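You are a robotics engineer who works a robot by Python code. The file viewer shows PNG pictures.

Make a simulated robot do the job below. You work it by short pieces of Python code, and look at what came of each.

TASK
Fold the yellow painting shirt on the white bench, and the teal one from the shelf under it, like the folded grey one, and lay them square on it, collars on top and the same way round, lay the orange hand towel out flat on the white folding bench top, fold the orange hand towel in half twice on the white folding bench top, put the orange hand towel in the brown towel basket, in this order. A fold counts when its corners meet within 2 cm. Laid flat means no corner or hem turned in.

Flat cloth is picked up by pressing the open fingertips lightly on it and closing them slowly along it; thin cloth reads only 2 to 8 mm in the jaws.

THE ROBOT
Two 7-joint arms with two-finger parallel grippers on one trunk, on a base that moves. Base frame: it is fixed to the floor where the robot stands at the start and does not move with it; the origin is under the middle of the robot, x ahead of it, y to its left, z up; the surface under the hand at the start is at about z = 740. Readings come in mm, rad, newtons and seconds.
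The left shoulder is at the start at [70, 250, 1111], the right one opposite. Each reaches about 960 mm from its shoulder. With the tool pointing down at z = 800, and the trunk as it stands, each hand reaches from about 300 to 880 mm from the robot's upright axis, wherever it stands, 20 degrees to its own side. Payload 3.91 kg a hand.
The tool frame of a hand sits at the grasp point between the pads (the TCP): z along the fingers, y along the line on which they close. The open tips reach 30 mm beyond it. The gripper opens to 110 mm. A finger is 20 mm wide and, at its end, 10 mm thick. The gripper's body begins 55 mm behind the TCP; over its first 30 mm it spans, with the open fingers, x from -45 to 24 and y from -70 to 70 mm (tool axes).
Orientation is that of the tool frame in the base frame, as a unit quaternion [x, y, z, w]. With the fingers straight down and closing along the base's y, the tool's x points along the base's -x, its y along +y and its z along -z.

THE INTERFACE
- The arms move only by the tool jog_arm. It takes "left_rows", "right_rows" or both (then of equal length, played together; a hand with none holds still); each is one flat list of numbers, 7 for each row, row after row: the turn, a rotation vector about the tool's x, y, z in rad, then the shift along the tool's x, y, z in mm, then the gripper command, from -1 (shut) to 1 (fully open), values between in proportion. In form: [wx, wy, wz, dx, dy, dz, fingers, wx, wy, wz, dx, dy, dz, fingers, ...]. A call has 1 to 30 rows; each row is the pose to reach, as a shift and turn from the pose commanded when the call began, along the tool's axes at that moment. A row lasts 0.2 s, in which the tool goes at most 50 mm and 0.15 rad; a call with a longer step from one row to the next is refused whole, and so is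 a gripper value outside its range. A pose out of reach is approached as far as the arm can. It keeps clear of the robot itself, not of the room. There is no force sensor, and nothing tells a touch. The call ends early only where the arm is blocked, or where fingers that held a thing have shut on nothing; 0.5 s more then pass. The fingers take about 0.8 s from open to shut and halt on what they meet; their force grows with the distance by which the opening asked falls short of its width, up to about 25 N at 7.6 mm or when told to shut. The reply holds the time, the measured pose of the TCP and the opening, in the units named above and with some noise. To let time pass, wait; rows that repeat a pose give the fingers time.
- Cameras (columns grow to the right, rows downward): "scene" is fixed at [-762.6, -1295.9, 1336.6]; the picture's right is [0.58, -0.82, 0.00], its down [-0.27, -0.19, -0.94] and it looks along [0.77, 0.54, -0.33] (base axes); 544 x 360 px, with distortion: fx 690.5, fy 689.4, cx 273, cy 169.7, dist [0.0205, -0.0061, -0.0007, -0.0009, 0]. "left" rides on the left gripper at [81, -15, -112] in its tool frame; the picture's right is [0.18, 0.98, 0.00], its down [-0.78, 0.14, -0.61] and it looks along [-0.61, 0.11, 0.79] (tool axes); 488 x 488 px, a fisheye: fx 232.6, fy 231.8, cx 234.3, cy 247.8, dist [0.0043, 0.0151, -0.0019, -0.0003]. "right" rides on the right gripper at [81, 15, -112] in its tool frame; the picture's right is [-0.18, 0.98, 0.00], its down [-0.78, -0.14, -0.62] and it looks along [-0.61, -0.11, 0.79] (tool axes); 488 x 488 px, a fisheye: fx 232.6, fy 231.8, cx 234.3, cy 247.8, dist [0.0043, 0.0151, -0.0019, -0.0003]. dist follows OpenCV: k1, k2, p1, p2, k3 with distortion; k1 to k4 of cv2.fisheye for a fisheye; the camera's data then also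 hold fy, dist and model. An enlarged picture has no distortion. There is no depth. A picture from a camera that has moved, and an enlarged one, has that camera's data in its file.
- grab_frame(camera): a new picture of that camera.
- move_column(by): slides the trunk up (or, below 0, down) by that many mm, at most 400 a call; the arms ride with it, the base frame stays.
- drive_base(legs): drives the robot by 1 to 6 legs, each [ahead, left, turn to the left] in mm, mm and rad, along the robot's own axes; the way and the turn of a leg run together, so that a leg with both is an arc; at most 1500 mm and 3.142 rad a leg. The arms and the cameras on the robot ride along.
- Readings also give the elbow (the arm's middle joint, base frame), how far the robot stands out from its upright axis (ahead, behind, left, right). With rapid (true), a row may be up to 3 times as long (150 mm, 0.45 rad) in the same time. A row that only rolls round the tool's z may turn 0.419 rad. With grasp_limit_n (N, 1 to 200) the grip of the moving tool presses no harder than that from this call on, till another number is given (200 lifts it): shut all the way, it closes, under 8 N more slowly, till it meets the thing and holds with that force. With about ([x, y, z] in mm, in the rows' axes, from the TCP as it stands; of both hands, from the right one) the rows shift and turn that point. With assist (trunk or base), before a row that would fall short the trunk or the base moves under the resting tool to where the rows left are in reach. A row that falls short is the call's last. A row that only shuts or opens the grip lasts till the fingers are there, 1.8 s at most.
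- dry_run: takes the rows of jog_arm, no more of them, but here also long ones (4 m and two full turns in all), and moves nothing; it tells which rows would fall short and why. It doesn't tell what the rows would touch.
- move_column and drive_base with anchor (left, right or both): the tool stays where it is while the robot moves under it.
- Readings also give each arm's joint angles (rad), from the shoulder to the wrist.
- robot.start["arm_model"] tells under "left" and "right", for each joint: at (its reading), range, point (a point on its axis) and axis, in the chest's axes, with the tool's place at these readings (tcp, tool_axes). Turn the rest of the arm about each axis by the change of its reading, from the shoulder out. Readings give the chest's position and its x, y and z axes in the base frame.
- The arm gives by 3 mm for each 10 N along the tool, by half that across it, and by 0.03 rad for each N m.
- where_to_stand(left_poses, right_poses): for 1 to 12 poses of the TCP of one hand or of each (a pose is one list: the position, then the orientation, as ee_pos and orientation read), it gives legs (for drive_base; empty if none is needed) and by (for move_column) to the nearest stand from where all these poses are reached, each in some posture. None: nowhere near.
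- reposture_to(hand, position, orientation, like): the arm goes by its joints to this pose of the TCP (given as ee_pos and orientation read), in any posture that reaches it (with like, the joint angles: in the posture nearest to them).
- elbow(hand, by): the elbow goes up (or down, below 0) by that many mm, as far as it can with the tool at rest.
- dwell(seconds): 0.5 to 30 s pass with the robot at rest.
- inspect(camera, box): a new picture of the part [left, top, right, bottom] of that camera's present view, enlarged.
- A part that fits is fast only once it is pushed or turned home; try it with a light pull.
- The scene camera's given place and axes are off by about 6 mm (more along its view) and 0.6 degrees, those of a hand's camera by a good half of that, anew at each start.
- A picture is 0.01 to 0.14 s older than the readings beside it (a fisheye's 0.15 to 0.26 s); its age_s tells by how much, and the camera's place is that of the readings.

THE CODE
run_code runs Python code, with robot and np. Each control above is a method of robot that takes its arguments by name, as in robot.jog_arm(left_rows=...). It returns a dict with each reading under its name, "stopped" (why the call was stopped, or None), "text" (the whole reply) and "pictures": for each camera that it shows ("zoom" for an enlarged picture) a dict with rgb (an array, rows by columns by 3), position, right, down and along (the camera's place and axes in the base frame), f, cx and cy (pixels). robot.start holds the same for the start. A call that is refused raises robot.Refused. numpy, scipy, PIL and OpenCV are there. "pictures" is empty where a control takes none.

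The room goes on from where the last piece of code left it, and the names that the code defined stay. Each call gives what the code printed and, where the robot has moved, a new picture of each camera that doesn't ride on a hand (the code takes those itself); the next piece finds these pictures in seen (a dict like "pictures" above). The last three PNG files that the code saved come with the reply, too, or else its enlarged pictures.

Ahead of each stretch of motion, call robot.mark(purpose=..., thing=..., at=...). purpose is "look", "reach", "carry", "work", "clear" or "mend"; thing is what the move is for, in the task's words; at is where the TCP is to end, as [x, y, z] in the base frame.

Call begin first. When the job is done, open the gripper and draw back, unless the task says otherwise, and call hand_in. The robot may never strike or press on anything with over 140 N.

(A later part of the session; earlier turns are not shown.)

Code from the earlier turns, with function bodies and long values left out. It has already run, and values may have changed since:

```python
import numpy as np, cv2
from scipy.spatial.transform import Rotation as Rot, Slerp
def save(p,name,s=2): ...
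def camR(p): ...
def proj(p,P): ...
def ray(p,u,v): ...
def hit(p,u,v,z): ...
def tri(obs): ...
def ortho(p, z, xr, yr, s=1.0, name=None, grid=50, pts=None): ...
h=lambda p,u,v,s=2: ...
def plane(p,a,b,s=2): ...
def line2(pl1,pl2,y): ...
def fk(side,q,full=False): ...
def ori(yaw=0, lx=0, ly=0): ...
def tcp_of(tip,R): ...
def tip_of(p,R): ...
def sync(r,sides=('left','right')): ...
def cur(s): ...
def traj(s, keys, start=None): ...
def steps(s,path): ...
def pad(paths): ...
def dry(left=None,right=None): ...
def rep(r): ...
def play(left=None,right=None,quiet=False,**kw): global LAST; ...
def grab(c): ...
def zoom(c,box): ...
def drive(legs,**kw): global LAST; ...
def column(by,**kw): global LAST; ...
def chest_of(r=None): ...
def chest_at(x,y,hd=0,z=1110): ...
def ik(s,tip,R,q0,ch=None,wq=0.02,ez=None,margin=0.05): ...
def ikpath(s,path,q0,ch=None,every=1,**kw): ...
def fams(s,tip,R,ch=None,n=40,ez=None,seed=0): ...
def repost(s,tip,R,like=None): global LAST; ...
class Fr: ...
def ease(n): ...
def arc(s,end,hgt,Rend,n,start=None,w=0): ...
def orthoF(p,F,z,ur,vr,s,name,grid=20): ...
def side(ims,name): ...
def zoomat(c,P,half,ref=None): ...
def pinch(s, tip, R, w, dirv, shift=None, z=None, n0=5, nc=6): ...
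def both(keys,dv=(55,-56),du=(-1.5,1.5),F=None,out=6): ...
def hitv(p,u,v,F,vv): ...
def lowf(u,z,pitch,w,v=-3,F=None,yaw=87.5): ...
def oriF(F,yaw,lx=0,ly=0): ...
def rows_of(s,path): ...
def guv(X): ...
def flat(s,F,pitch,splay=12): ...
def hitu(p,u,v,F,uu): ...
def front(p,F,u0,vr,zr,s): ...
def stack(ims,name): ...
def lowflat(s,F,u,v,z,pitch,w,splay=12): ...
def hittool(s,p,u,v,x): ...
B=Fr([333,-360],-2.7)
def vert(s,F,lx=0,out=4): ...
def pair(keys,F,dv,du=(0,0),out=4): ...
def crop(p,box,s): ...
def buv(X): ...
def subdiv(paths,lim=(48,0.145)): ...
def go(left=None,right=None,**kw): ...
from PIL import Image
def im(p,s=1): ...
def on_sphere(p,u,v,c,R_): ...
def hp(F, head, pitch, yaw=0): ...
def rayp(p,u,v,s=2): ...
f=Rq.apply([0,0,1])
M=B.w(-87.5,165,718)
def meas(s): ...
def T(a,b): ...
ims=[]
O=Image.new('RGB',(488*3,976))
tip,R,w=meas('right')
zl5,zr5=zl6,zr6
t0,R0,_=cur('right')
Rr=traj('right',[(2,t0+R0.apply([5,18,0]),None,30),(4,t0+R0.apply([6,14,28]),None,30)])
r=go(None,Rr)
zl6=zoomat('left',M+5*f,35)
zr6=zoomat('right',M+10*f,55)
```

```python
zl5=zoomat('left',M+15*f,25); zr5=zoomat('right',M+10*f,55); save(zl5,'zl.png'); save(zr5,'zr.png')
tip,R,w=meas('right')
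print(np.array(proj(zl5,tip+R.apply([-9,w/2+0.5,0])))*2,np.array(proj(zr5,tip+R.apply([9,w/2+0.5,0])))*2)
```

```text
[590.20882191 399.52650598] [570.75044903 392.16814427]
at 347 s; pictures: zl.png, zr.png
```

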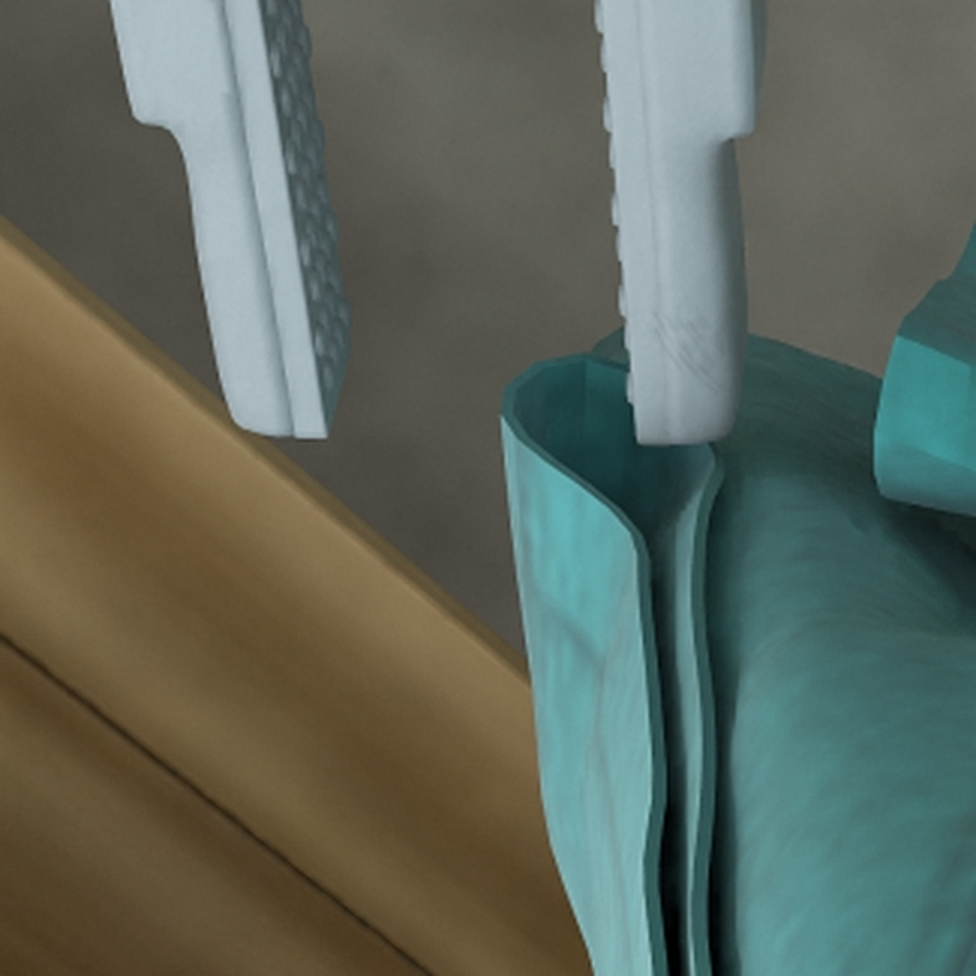

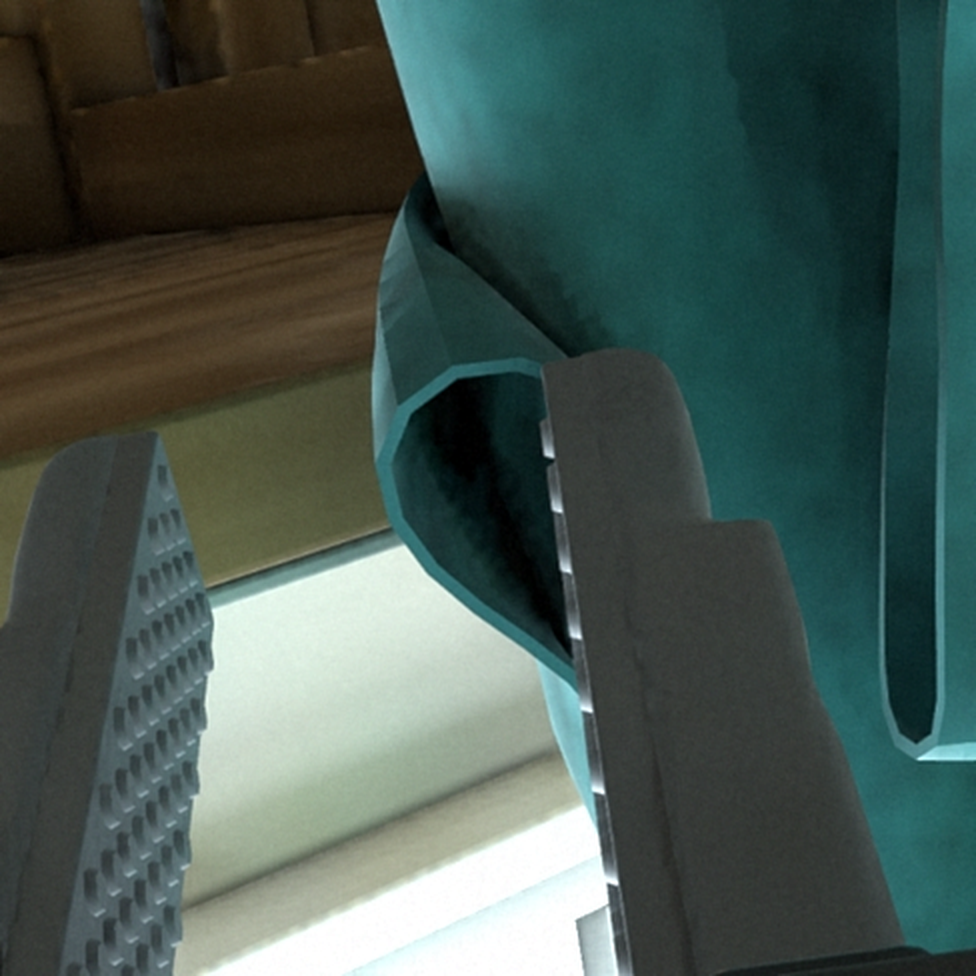

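```python
t0,R0,_=cur('right')
Rr=traj('right',[(1,t0+R0.apply([-5,-7,-3]),None,30),(3,t0+R0.apply([-4,-6,5]),None,30)])
r=go(None,Rr)
zl6=zoomat('left',M+15*f,25); zr6=zoomat('right',M+10*f,55); side([im(zl6,1.5),im(zr6,1.5)],'z.png')
```

```text
rows 4 {'right': [9.11, 0.0]}
every row is in reach
left tip [ 244.  -125.8  970.1] err [ 0.1 -0.2  0.1] rot err 0.005 w 2.4 q [ 1.96  0.61 -1.8   2.02  1.87 -1.44  1.82] elb [ 141.  229. 1235.]
right tip [ 263.5 -198.6  714.9] err [-0.2 -0.2  0.4] rot err 0.006 w 30.6 q [ 0.45  0.55 -1.3   2.01 -0.51 -0.76  1.18] elb [ -14. -675.  793.]
t 348.2 base [-240.7, -236.1, 0.011] chest [-239.0, -235.0, 1108.2] stopped None
at 349 s; pictures: scene, z.png
```

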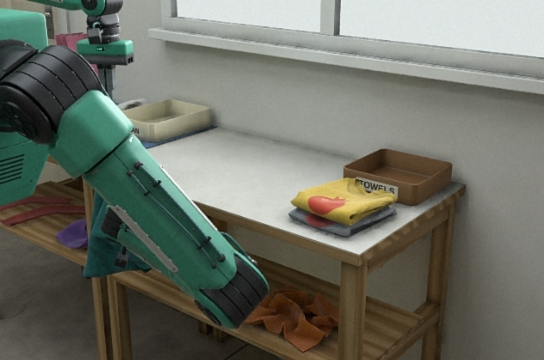

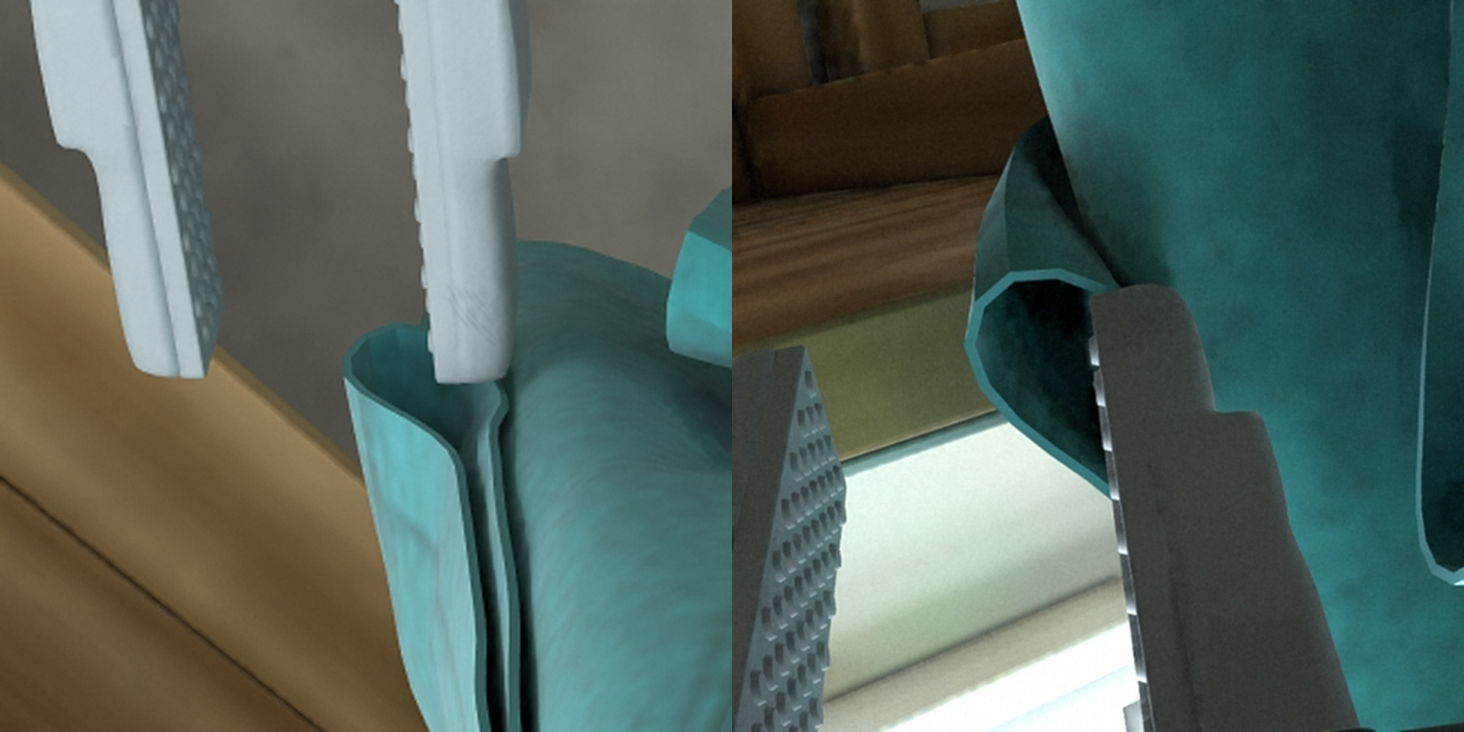

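```python
robot.mark(purpose='mend',thing='teal shirt',at=list(map(float,B.w(-105,140,735).round())))
t0,R0,_=cur('right')
Rq2=hp(B,32,45,0)*Rot.from_euler('z',-10,degrees=True)
Rr=traj('right',[(9,t0+R0.apply([4,3,-42]),Rq2,30),(2,None,None,30)])
r=go(None,Rr)
zl5=zoomat('left',M-5*f,30); zr5=zoomat('right',M-5*f,55); save(zl5,'zl.png'); save(zr5,'zr.png')
tip,R,w=meas('right')
print(np.array(proj(zl5,tip+R.apply([-9,w/2+0.5,0])))*2,np.array(proj(zr5,tip+R.apply([9,w/2+0.5,0])))*2)
```

```text
rows 11 {'right': [6.691, 0.055]}
every row is in reach
left tip [ 244.  -125.8  970.3] err [ 0.1 -0.2  0.3] rot err 0.005 w 2.4 q [ 1.96  0.61 -1.8   2.02  1.86 -1.44  1.82] elb [ 141.  229. 1235.]
right tip [ 228.  -220.6  724. ] err [-0.3 -0.8  0.3] rot err 0.004 w 30.6 q [ 0.68  0.51 -1.39  2.17  0.11 -1.31  0.86] elb [  58. -663.  833.]
t 350.8 base [-240.7, -236.1, 0.011] chest [-238.9, -235.0, 1108.8] stopped None
[561.59944534 289.82917879] [517.3248825 340.9725005]
at 352 s; pictures: scene, zl.png, zr.png
```

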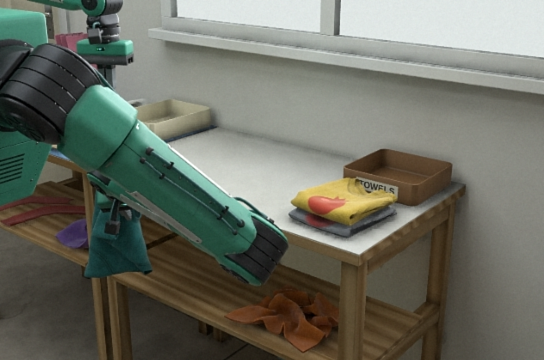

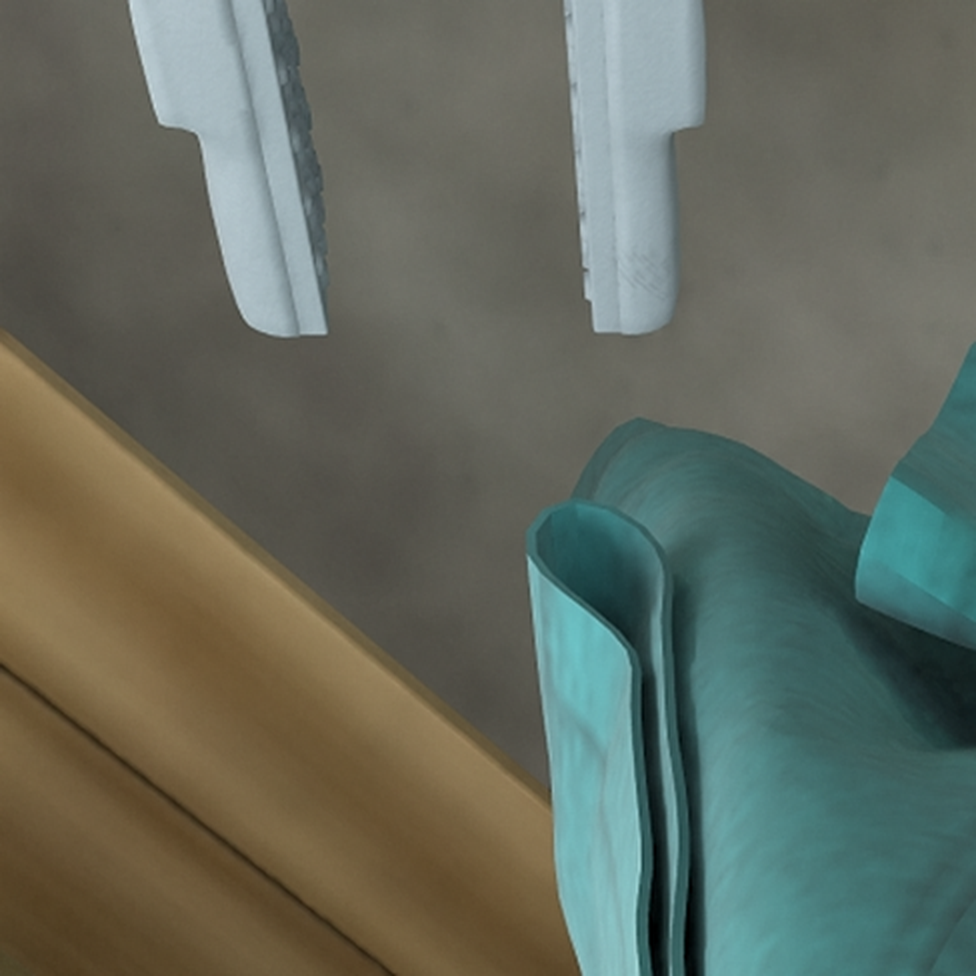

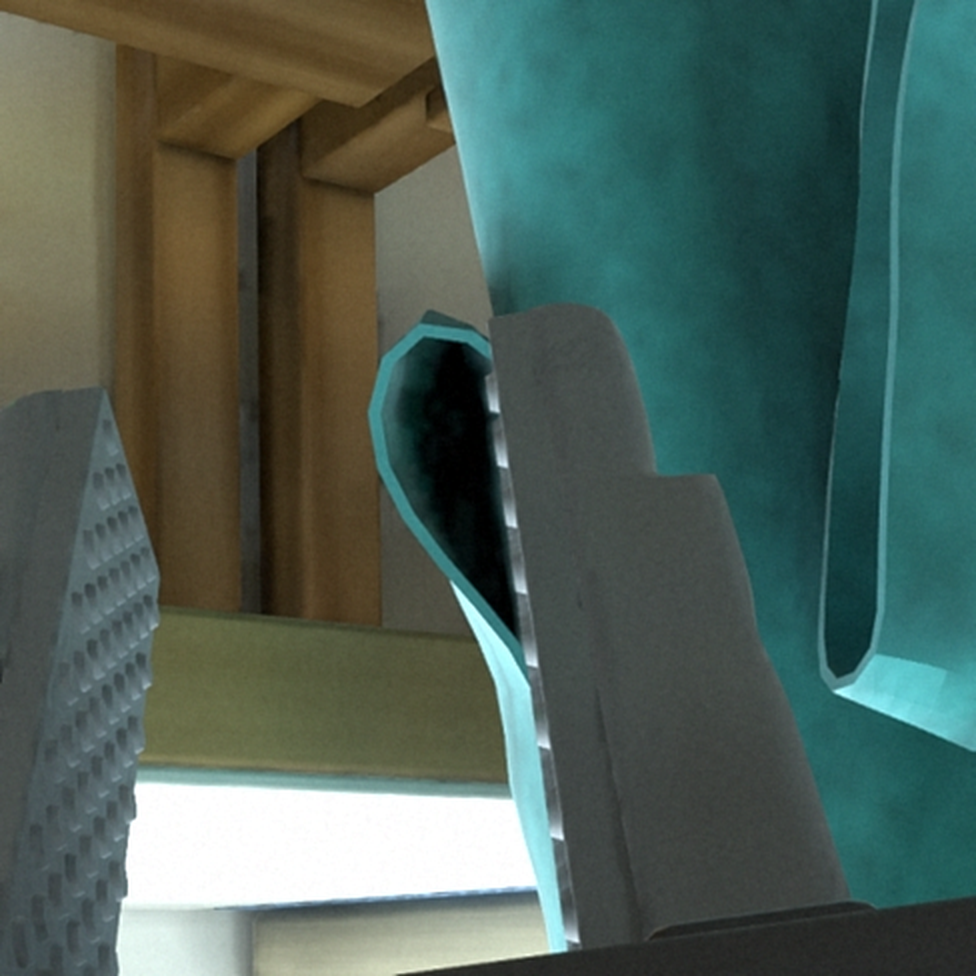

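```python
ol=np.array([596,333])-np.array(proj(zl5,tip+R.apply([-9,w/2+0.5,0])))*2
orr=np.array([489,319])-np.array(proj(zr5,tip+R.apply([9,w/2+0.5,0])))*2
def TW(a,b):
    X,e=tri([h(zl5,*(np.array(a)-ol)),h(zr5,*(np.array(b)-orr))]); return X,e
hd=Rot.from_euler('z',B.deg+32,degrees=True)
for nm,a,b in (('outer widest',(533,545),(376,415)),('bottom',(578,504),(425,330)),('bend',(630,655),(515,650))):
    X,e=TW(a,b); print(nm,hd.inv().apply(X-tip).round(1),e)
print('finger upper corner centre',hd.inv().apply(R.apply([-9,20,0])).round(1))
import time
ims=[]
for i in range(4):
    time.sleep(0.3); ims.append(im(zoomat('left',M-5*f,30),0.75))
side(ims,'z.png')
```

```text
outer widest [ 29.6   7.1 -11.3] [1.0, 1.0]
bottom [ 24.9  11.8 -18.5] [1.0, 1.0]
bend [37.2 22.1 11.2] [1.7, 1.7]
finger upper corner centre [ 3.8 21.3  3.8]
at 352 s; pictures: z.png
```

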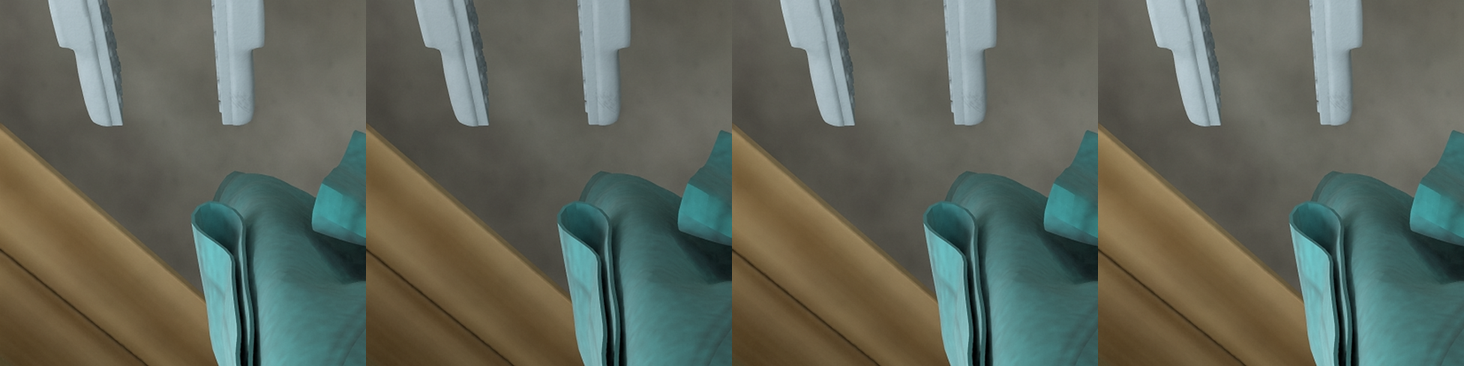

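```python
t0,R0,_=cur('right')
Rr=traj('right',[(3,t0+hd.apply([18,-4.8,-9.5]),None,30)])
r=go(None,Rr)
zl6=zoomat('left',M-5*f,22); zr6=zoomat('right',M-5*f,55); side([im(zl6,1.5),im(zr6,1.5)],'z.png')
```

```text
rows 3 {'right': [10.068, 0.0]}
every row is in reach
left tip [ 244.1 -125.7  970.3] err [ 0.2 -0.1  0.3] rot err 0.005 w 2.4 q [ 1.96  0.61 -1.8   2.02  1.86 -1.44  1.82] elb [ 141.  229. 1235.]
right tip [ 246.4 -216.1  714.6] err [ 0.  -0.9  0.4] rot err 0.004 w 30.6 q [ 0.69  0.5  -1.38  2.11  0.12 -1.27  0.85] elb [  62. -658.  833.]
t 352.8 base [-240.7, -236.1, 0.011] chest [-238.7, -234.9, 1108.8] stopped None
at 354 s; pictures: scene, z.png
```

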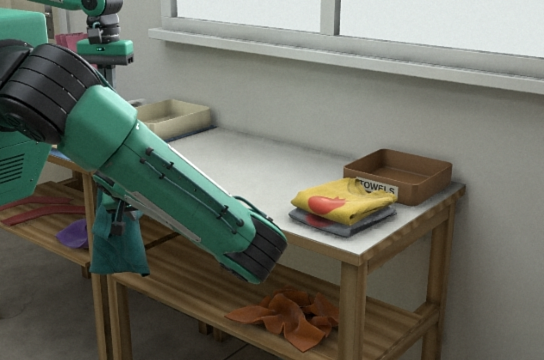

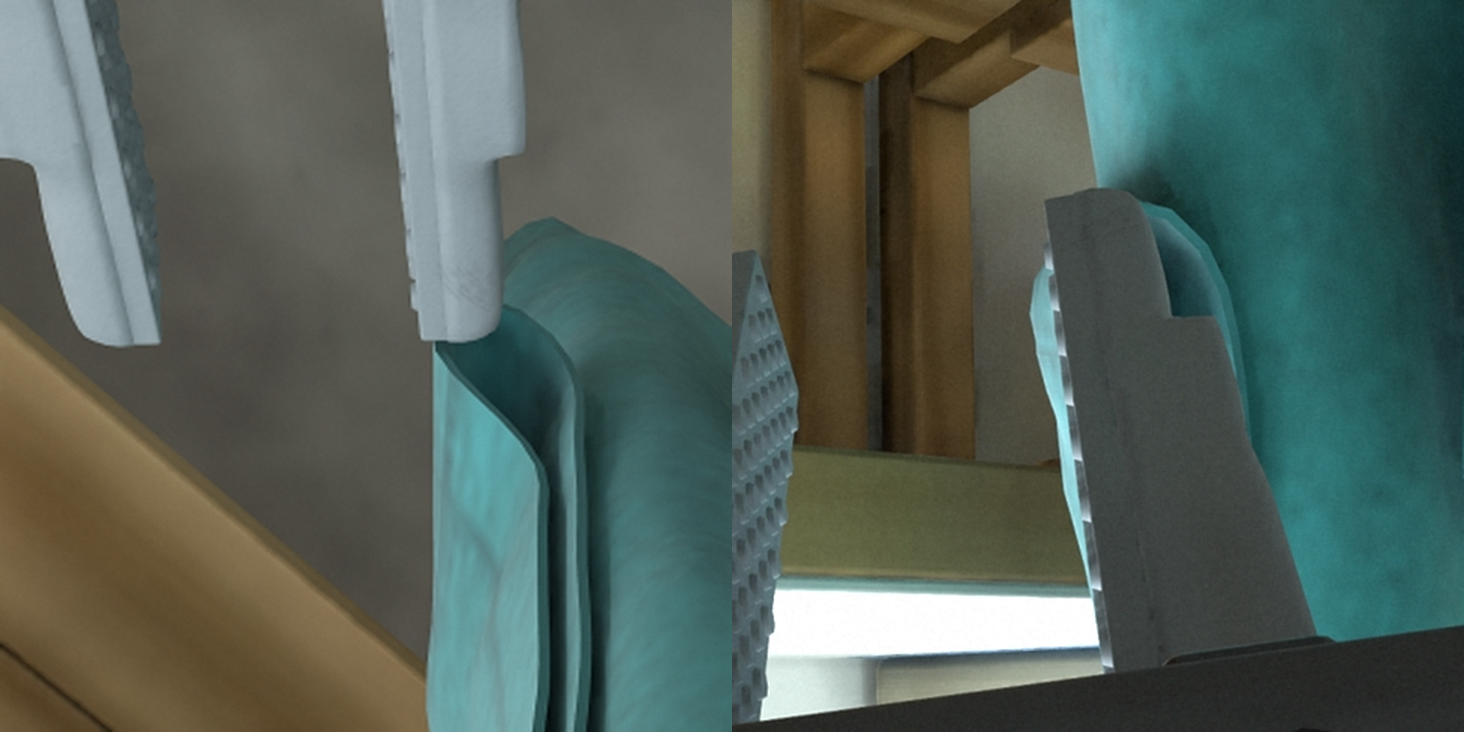

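```python
t0,R0,_=cur('right')
Rr=traj('right',[(1,t0+hd.apply([1,4.5,0]),None,30),(2,t0+hd.apply([13,6,1]),None,30)])
r=go(None,Rr)
zl6=zoomat('left',M,22); zr6=zoomat('right',M,55); side([im(zl6,1.5),im(zr6,1.5)],'z.png')
```

```text
rows 3 {'right': [6.709, 0.0]}
every row is in reach
left tip [ 244.2 -125.6  970.2] err [ 0.3 -0.   0.2] rot err 0.005 w 2.4 q [ 1.96  0.61 -1.8   2.02  1.86 -1.44  1.82] elb [ 141.  229. 1235.]
right tip [ 254.3 -204.3  715.7] err [-0.5 -0.7  0.5] rot err 0.004 w 30.6 q [ 0.7   0.47 -1.38  2.08  0.13 -1.27  0.84] elb [  68. -646.  832.]
t 354.7 base [-240.7, -236.1, 0.011] chest [-238.7, -234.8, 1108.8] stopped None
at 356 s; pictures: scene, z.png
```

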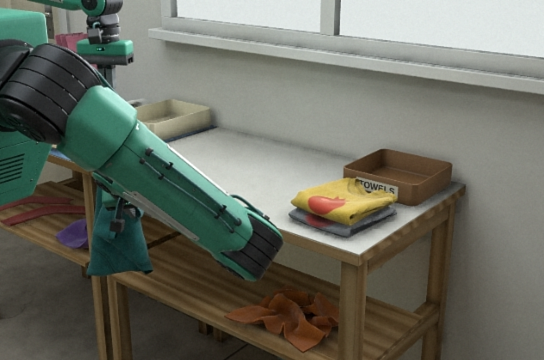

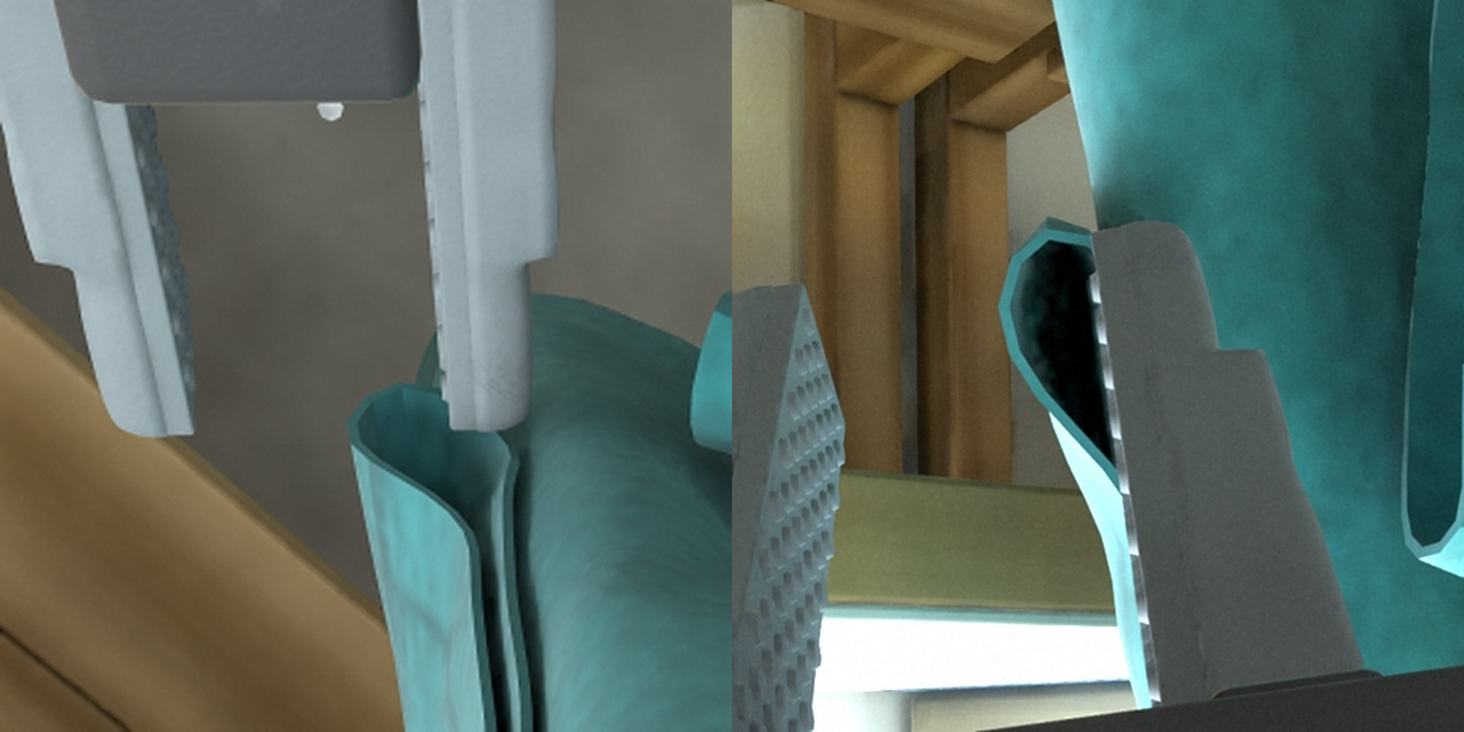

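```python
t0,R0,_=cur('right')
Rr=traj('right',[(1,t0+hd.apply([-8,-1.5,0.5]),None,30),(1,t0+hd.apply([-8,-5,1]),None,30),(2,t0+hd.apply([5,-5,2]),None,30)])
r=go(None,Rr)
zl6=zoomat('left',M,22); zr6=zoomat('right',M,55); side([im(zl6,1.5),im(zr6,1.5)],'z.png')
```

```text
rows 4 {'right': [8.155, 0.0]}
every row is in reach
left tip [ 244.2 -125.6  970.2] err [ 0.3 -0.   0.2] rot err 0.005 w 2.4 q [ 1.96  0.61 -1.8   2.02  1.86 -1.44  1.82] elb [ 141.  229. 1235.]
right tip [ 261.  -206.2  716.8] err [-0.6 -0.7 -0.4] rot err 0.004 w 30.6 q [ 0.72  0.47 -1.38  2.07  0.15 -1.26  0.84] elb [  72. -648.  836.]
t 357.7 base [-240.7, -236.1, 0.011] chest [-238.6, -234.8, 1108.5] stopped None
at 359 s; pictures: scene, z.png
```

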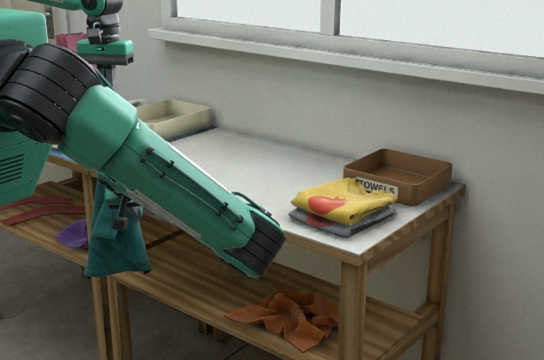

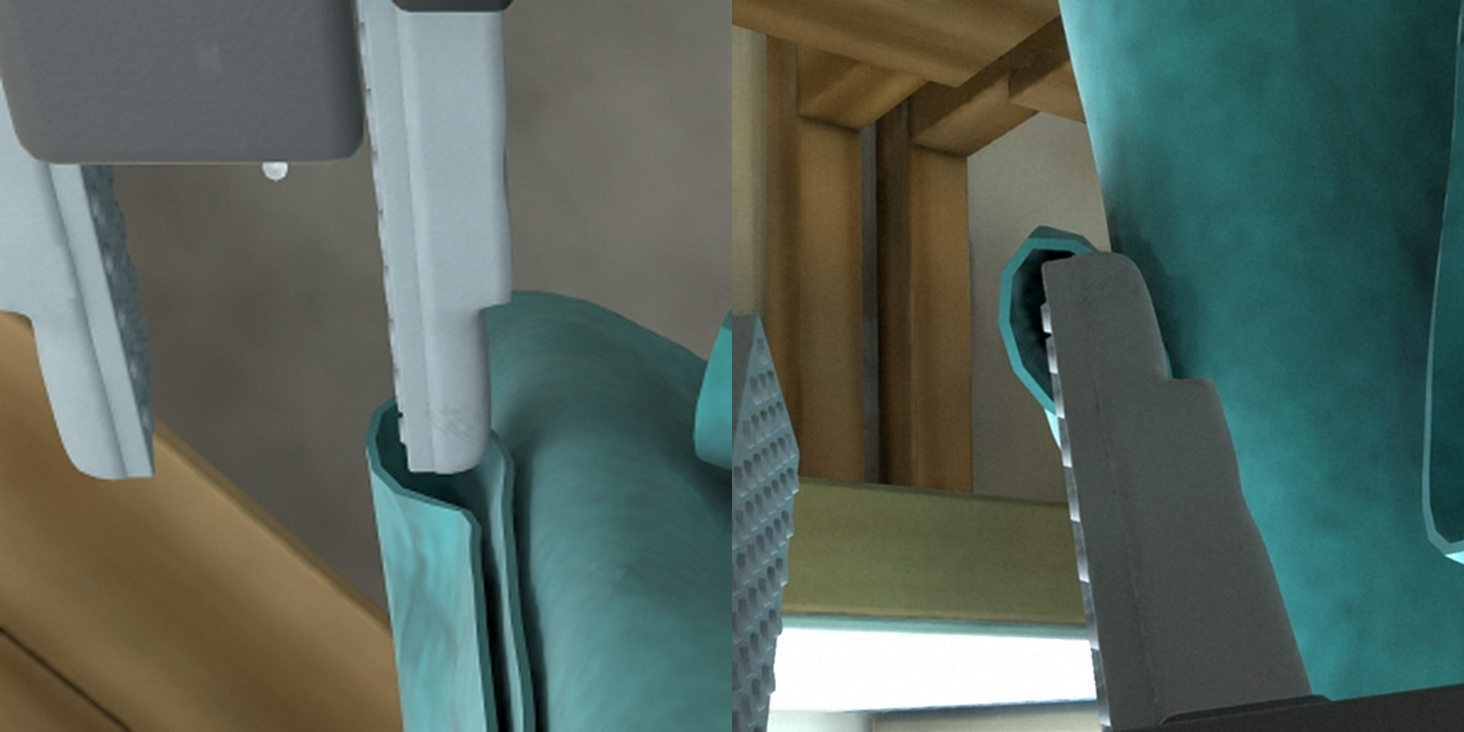

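```python
t0,R0,_=cur('right')
Rq3=hp(B,32,30,0)*Rot.from_euler('z',-10,degrees=True)
Rr=traj('right',[(2,t0+hd.apply([24,0,-5]),Rq3,30)])
r=go(None,Rr)
zl6=zoomat('left',M+15*f,25); zr6=zoomat('right',M+15*f,55); side([im(zl6,1.5),im(zr6,1.5)],'z.png')
```

```text
rows 2 {'right': [11.386, 0.131]}
every row is in reach
left tip [ 244.1 -125.6  970.2] err [ 0.2 -0.   0.2] rot err 0.005 w 2.4 q [ 1.96  0.61 -1.8   2.02  1.87 -1.44  1.82] elb [ 140.  229. 1235.]
right tip [ 282.5 -194.1  712.1] err [-0.  -0.3 -0.1] rot err 0.004 w 30.6 q [ 0.62  0.48 -1.39  2.01 -0.2  -1.05  0.96] elb [  45. -651.  815.]
t 360.6 base [-240.7, -236.1, 0.011] chest [-238.5, -234.8, 1108.0] stopped None
at 362 s; pictures: scene, z.png
```

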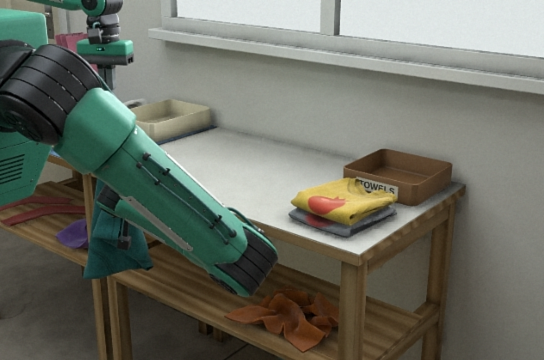

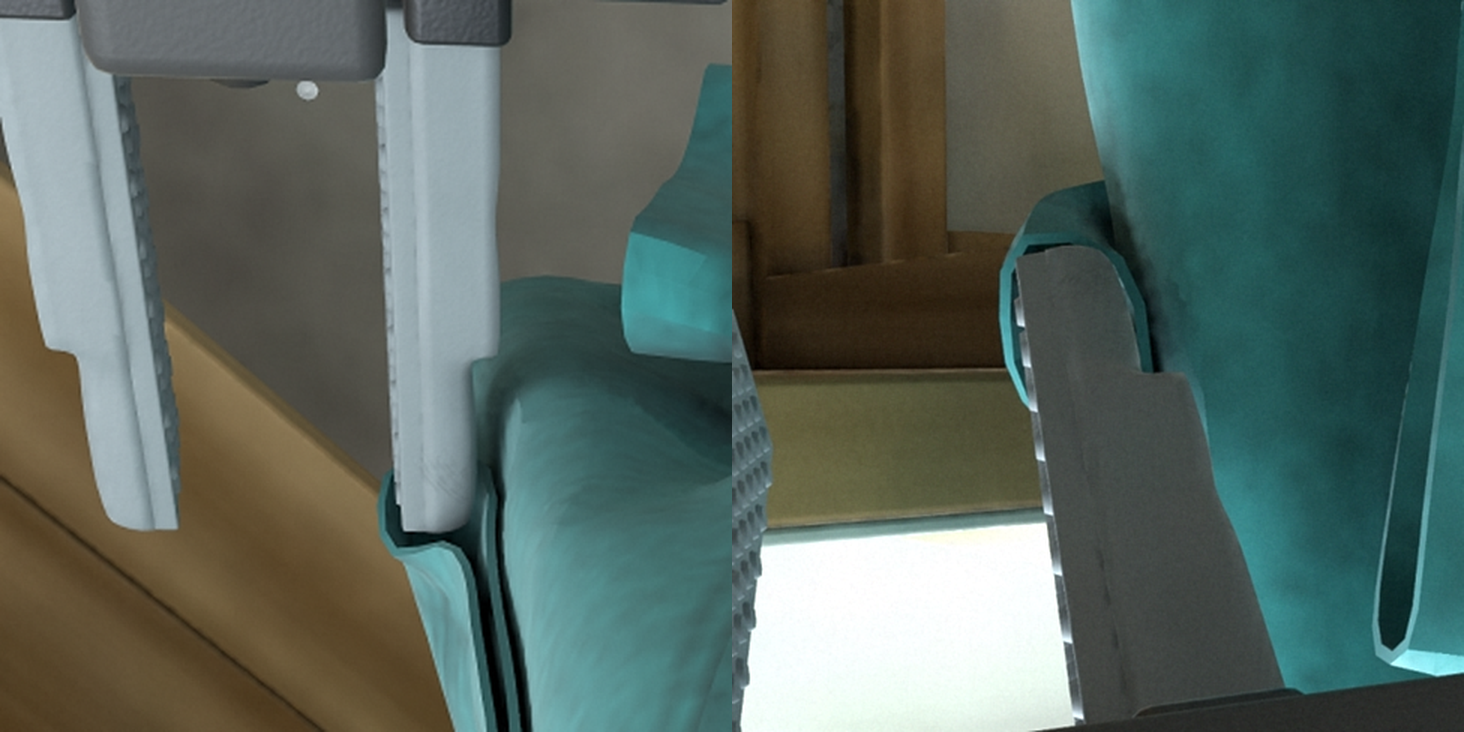

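```python
t0,R0,_=cur('right')
Rq4=hp(B,32,2,0)*Rot.from_euler('z',-10,degrees=True)
piv=t0+R0.apply([-9,20,0]); t1=piv-Rq4.apply([-9,20,0])
Rr=traj('right',[(5,t1+hd.apply([0,0,-5]),Rq4,30),(2,t1+hd.apply([12,0,-9]),None,30)])
r=go(None,Rr)
zl6=zoomat('left',M+25*f,25); zr6=zoomat('right',M+25*f,55); side([im(zl6,1.5),im(zr6,1.5)],'z.png')
```

```text
rows 7 {'right': [6.7, 0.098]}
every row is in reach
left tip [ 244.2 -125.6  970.2] err [ 0.3 -0.   0.2] rot err 0.005 w 2.4 q [ 1.96  0.61 -1.8   2.01  1.87 -1.44  1.82] elb [ 141.  229. 1235.]
right tip [ 295.  -187.1  702.6] err [-0.2 -0.5  0.1] rot err 0.005 w 30.6 q [ 0.37  0.44 -1.28  1.78 -1.16 -0.71  1.51] elb [ -32. -637.  765.]
t 365.0 base [-240.7, -236.1, 0.011] chest [-238.7, -234.7, 1108.2] stopped None
at 367 s; pictures: scene, z.png
```

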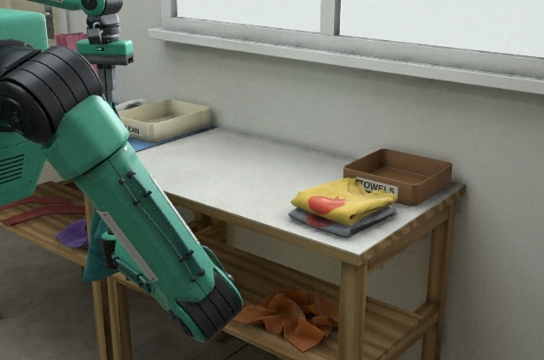

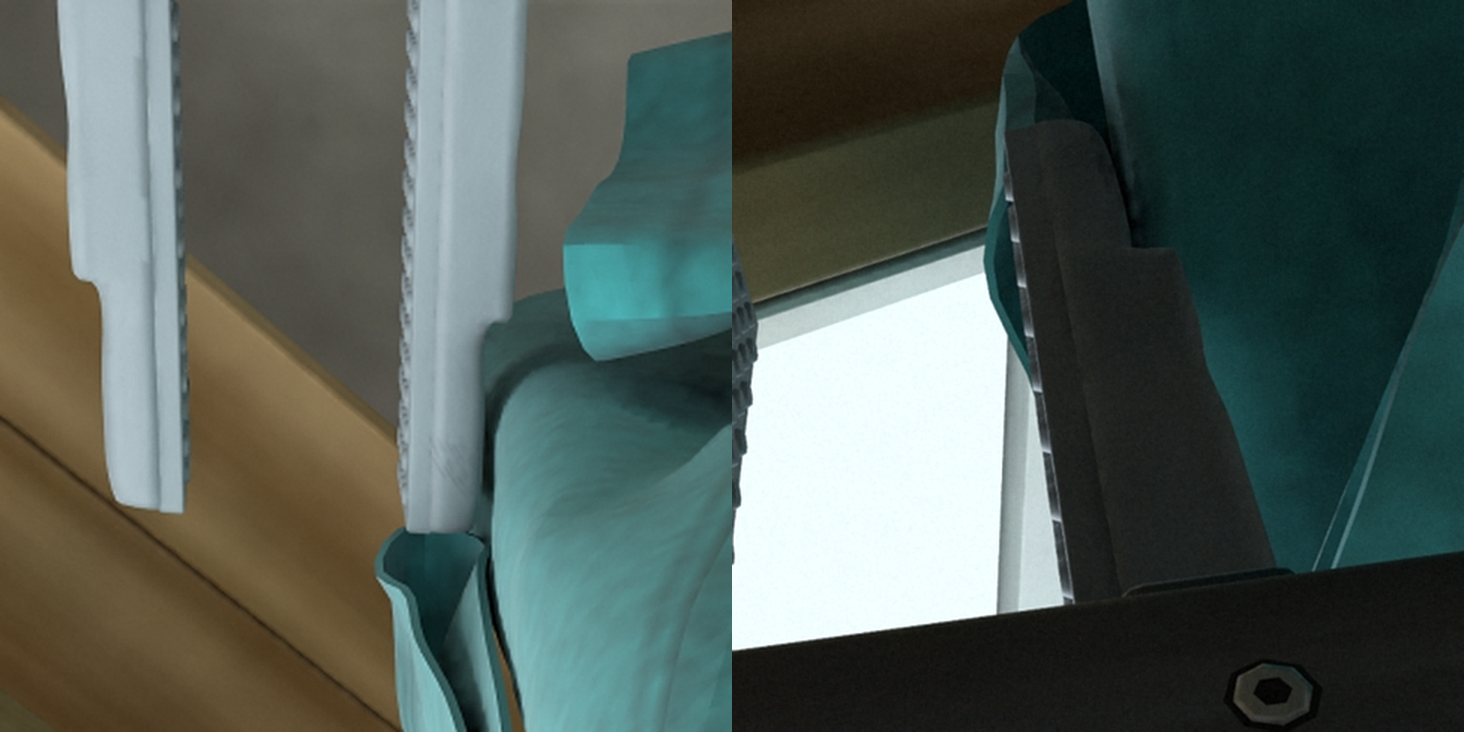

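```python
Pr=np.array([228.3,-219.8,723.7])
Rq5=hp(B,30,20,0)
t0,R0,_=cur('right')
Rr=traj('right',[(8,Pr+hd.apply([10,2,-8]),Rq5,30),(3,Pr+hd.apply([12,13,-3]),None,40)])
r=go(None,Rr)
zl6=zoomat('left',M,25); zr6=zoomat('right',M,55); side([im(zl6,1.5),im(zr6,1.5)],'z.png')
```

```text
rows 11 {'right': [11.829, 0.045]}
every row is in reach
left tip [ 244.  -125.7  970.3] err [ 0.1 -0.1  0.3] rot err 0.005 w 2.4 q [ 1.96  0.61 -1.8   2.01  1.86 -1.44  1.82] elb [ 141.  229. 1235.]
right tip [ 231.8 -202.8  720.4] err [-0.6 -0.2 -0.3] rot err 0.006 w 40.5 q [ 0.37  0.5  -1.31  2.09 -0.58 -0.99  1.18] elb [ -36. -659.  774.]
t 369.0 base [-240.7, -236.1, 0.011] chest [-239.0, -234.8, 1108.5] stopped None
at 370 s; pictures: scene, z.png
```

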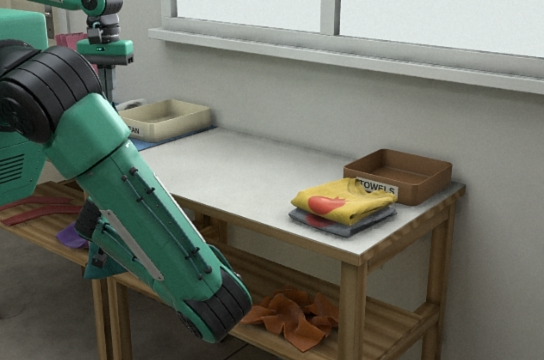

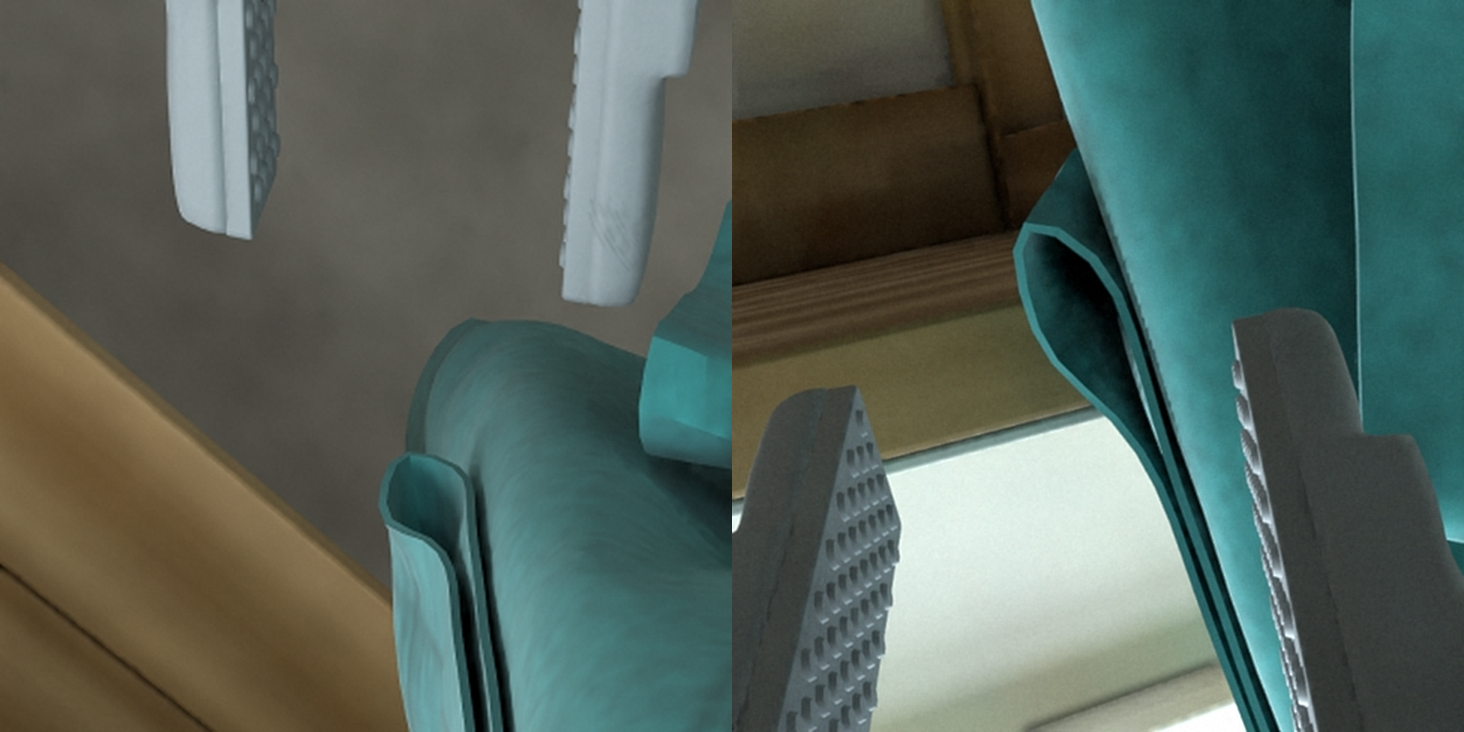

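```python
t0,R0,_=cur('right')
Rr=traj('right',[(4,t0+hd.apply([62,-3,-9]),None,40)])
r=go(None,Rr)
zl6=zoomat('left',M+30*f,35); zr6=zoomat('right',M+30*f,65); side([im(zl6,1.5),im(zr6,1.5)],'z.png')
```

```text
rows 4 {'right': [21.561, 0.0]}
every row is in reach
left tip [ 244.  -125.6  970.3] err [ 0.1 -0.   0.3] rot err 0.005 w 2.4 q [ 1.96  0.61 -1.8   2.02  1.87 -1.44  1.82] elb [ 141.  229. 1235.]
right tip [ 287.8 -175.   712.1] err [-0.1 -0.2  0.4] rot err 0.005 w 40.5 q [ 0.45  0.41 -1.28  1.93 -0.5  -0.93  1.18] elb [  -2. -626.  774.]
t 370.9 base [-240.7, -236.1, 0.011] chest [-238.7, -234.7, 1108.2] stopped None
at 372 s; pictures: scene, z.png
```

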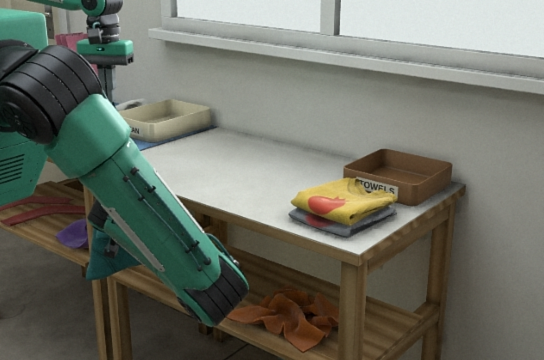

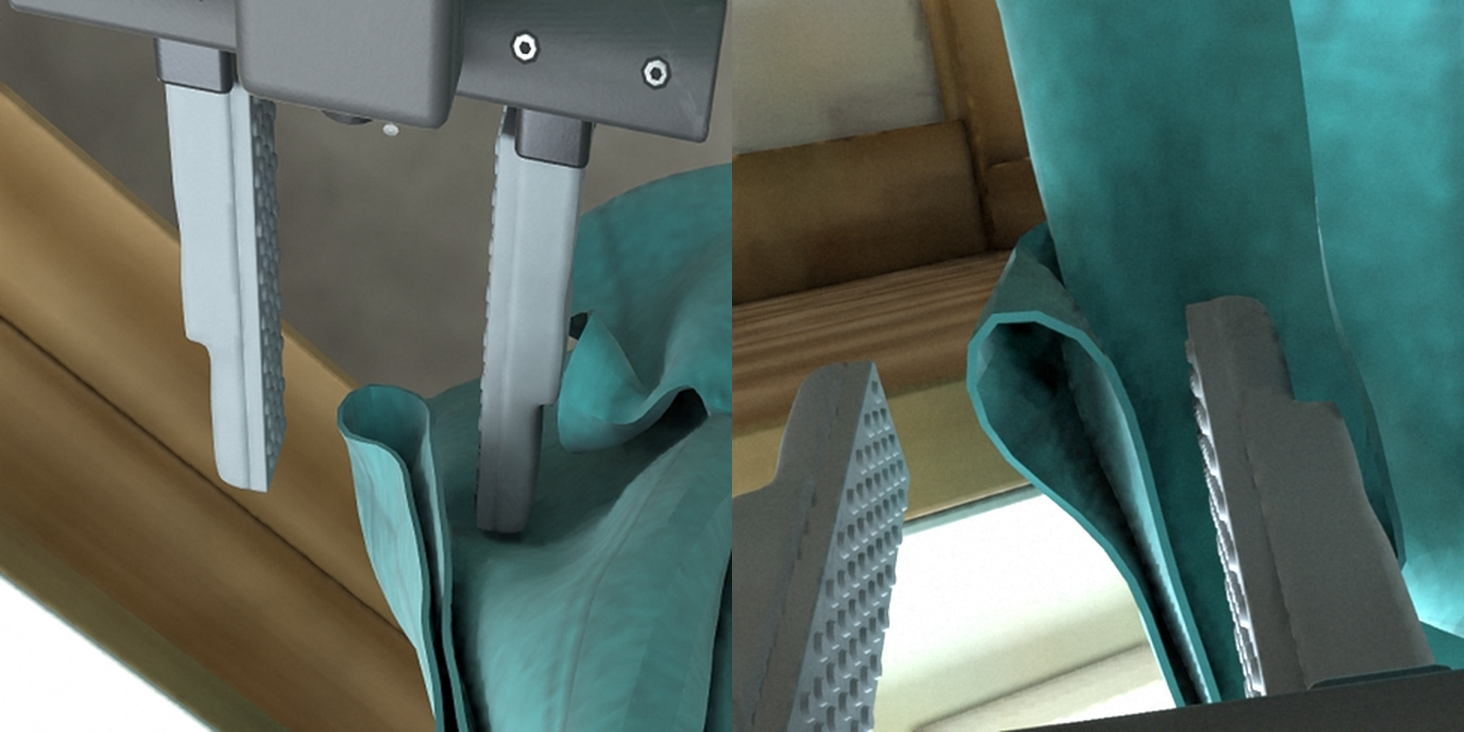

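```python
t0,R0,_=cur('right')
Rr=traj('right',[(4,t0+hd.apply([2,5,0]),None,0),(1,None,None,0)])
r=go(None,Rr)
zl6=zoomat('left',M+30*f,35); zr6=zoomat('right',M+30*f,65); side([im(zl6,1.5),im(zr6,1.5)],'z.png')
```

```text
rows 5 {'right': [1.851, 0.0]}
every row is in reach
left tip [ 244.  -125.5  970.3] err [0.1 0.1 0.3] rot err 0.005 w 2.4 q [ 1.96  0.61 -1.8   2.02  1.87 -1.44  1.82] elb [ 141.  229. 1235.]
right tip [ 287.  -170.   711.9] err [-0.2 -0.5  0.2] rot err 0.005 w 2.7 q [ 0.45  0.4  -1.28  1.92 -0.51 -0.94  1.17] elb [  -1. -621.  773.]
t 379.8 base [-240.7, -236.1, 0.011] chest [-238.8, -234.7, 1108.2] stopped None
at 380 s; pictures: scene, z.png
```

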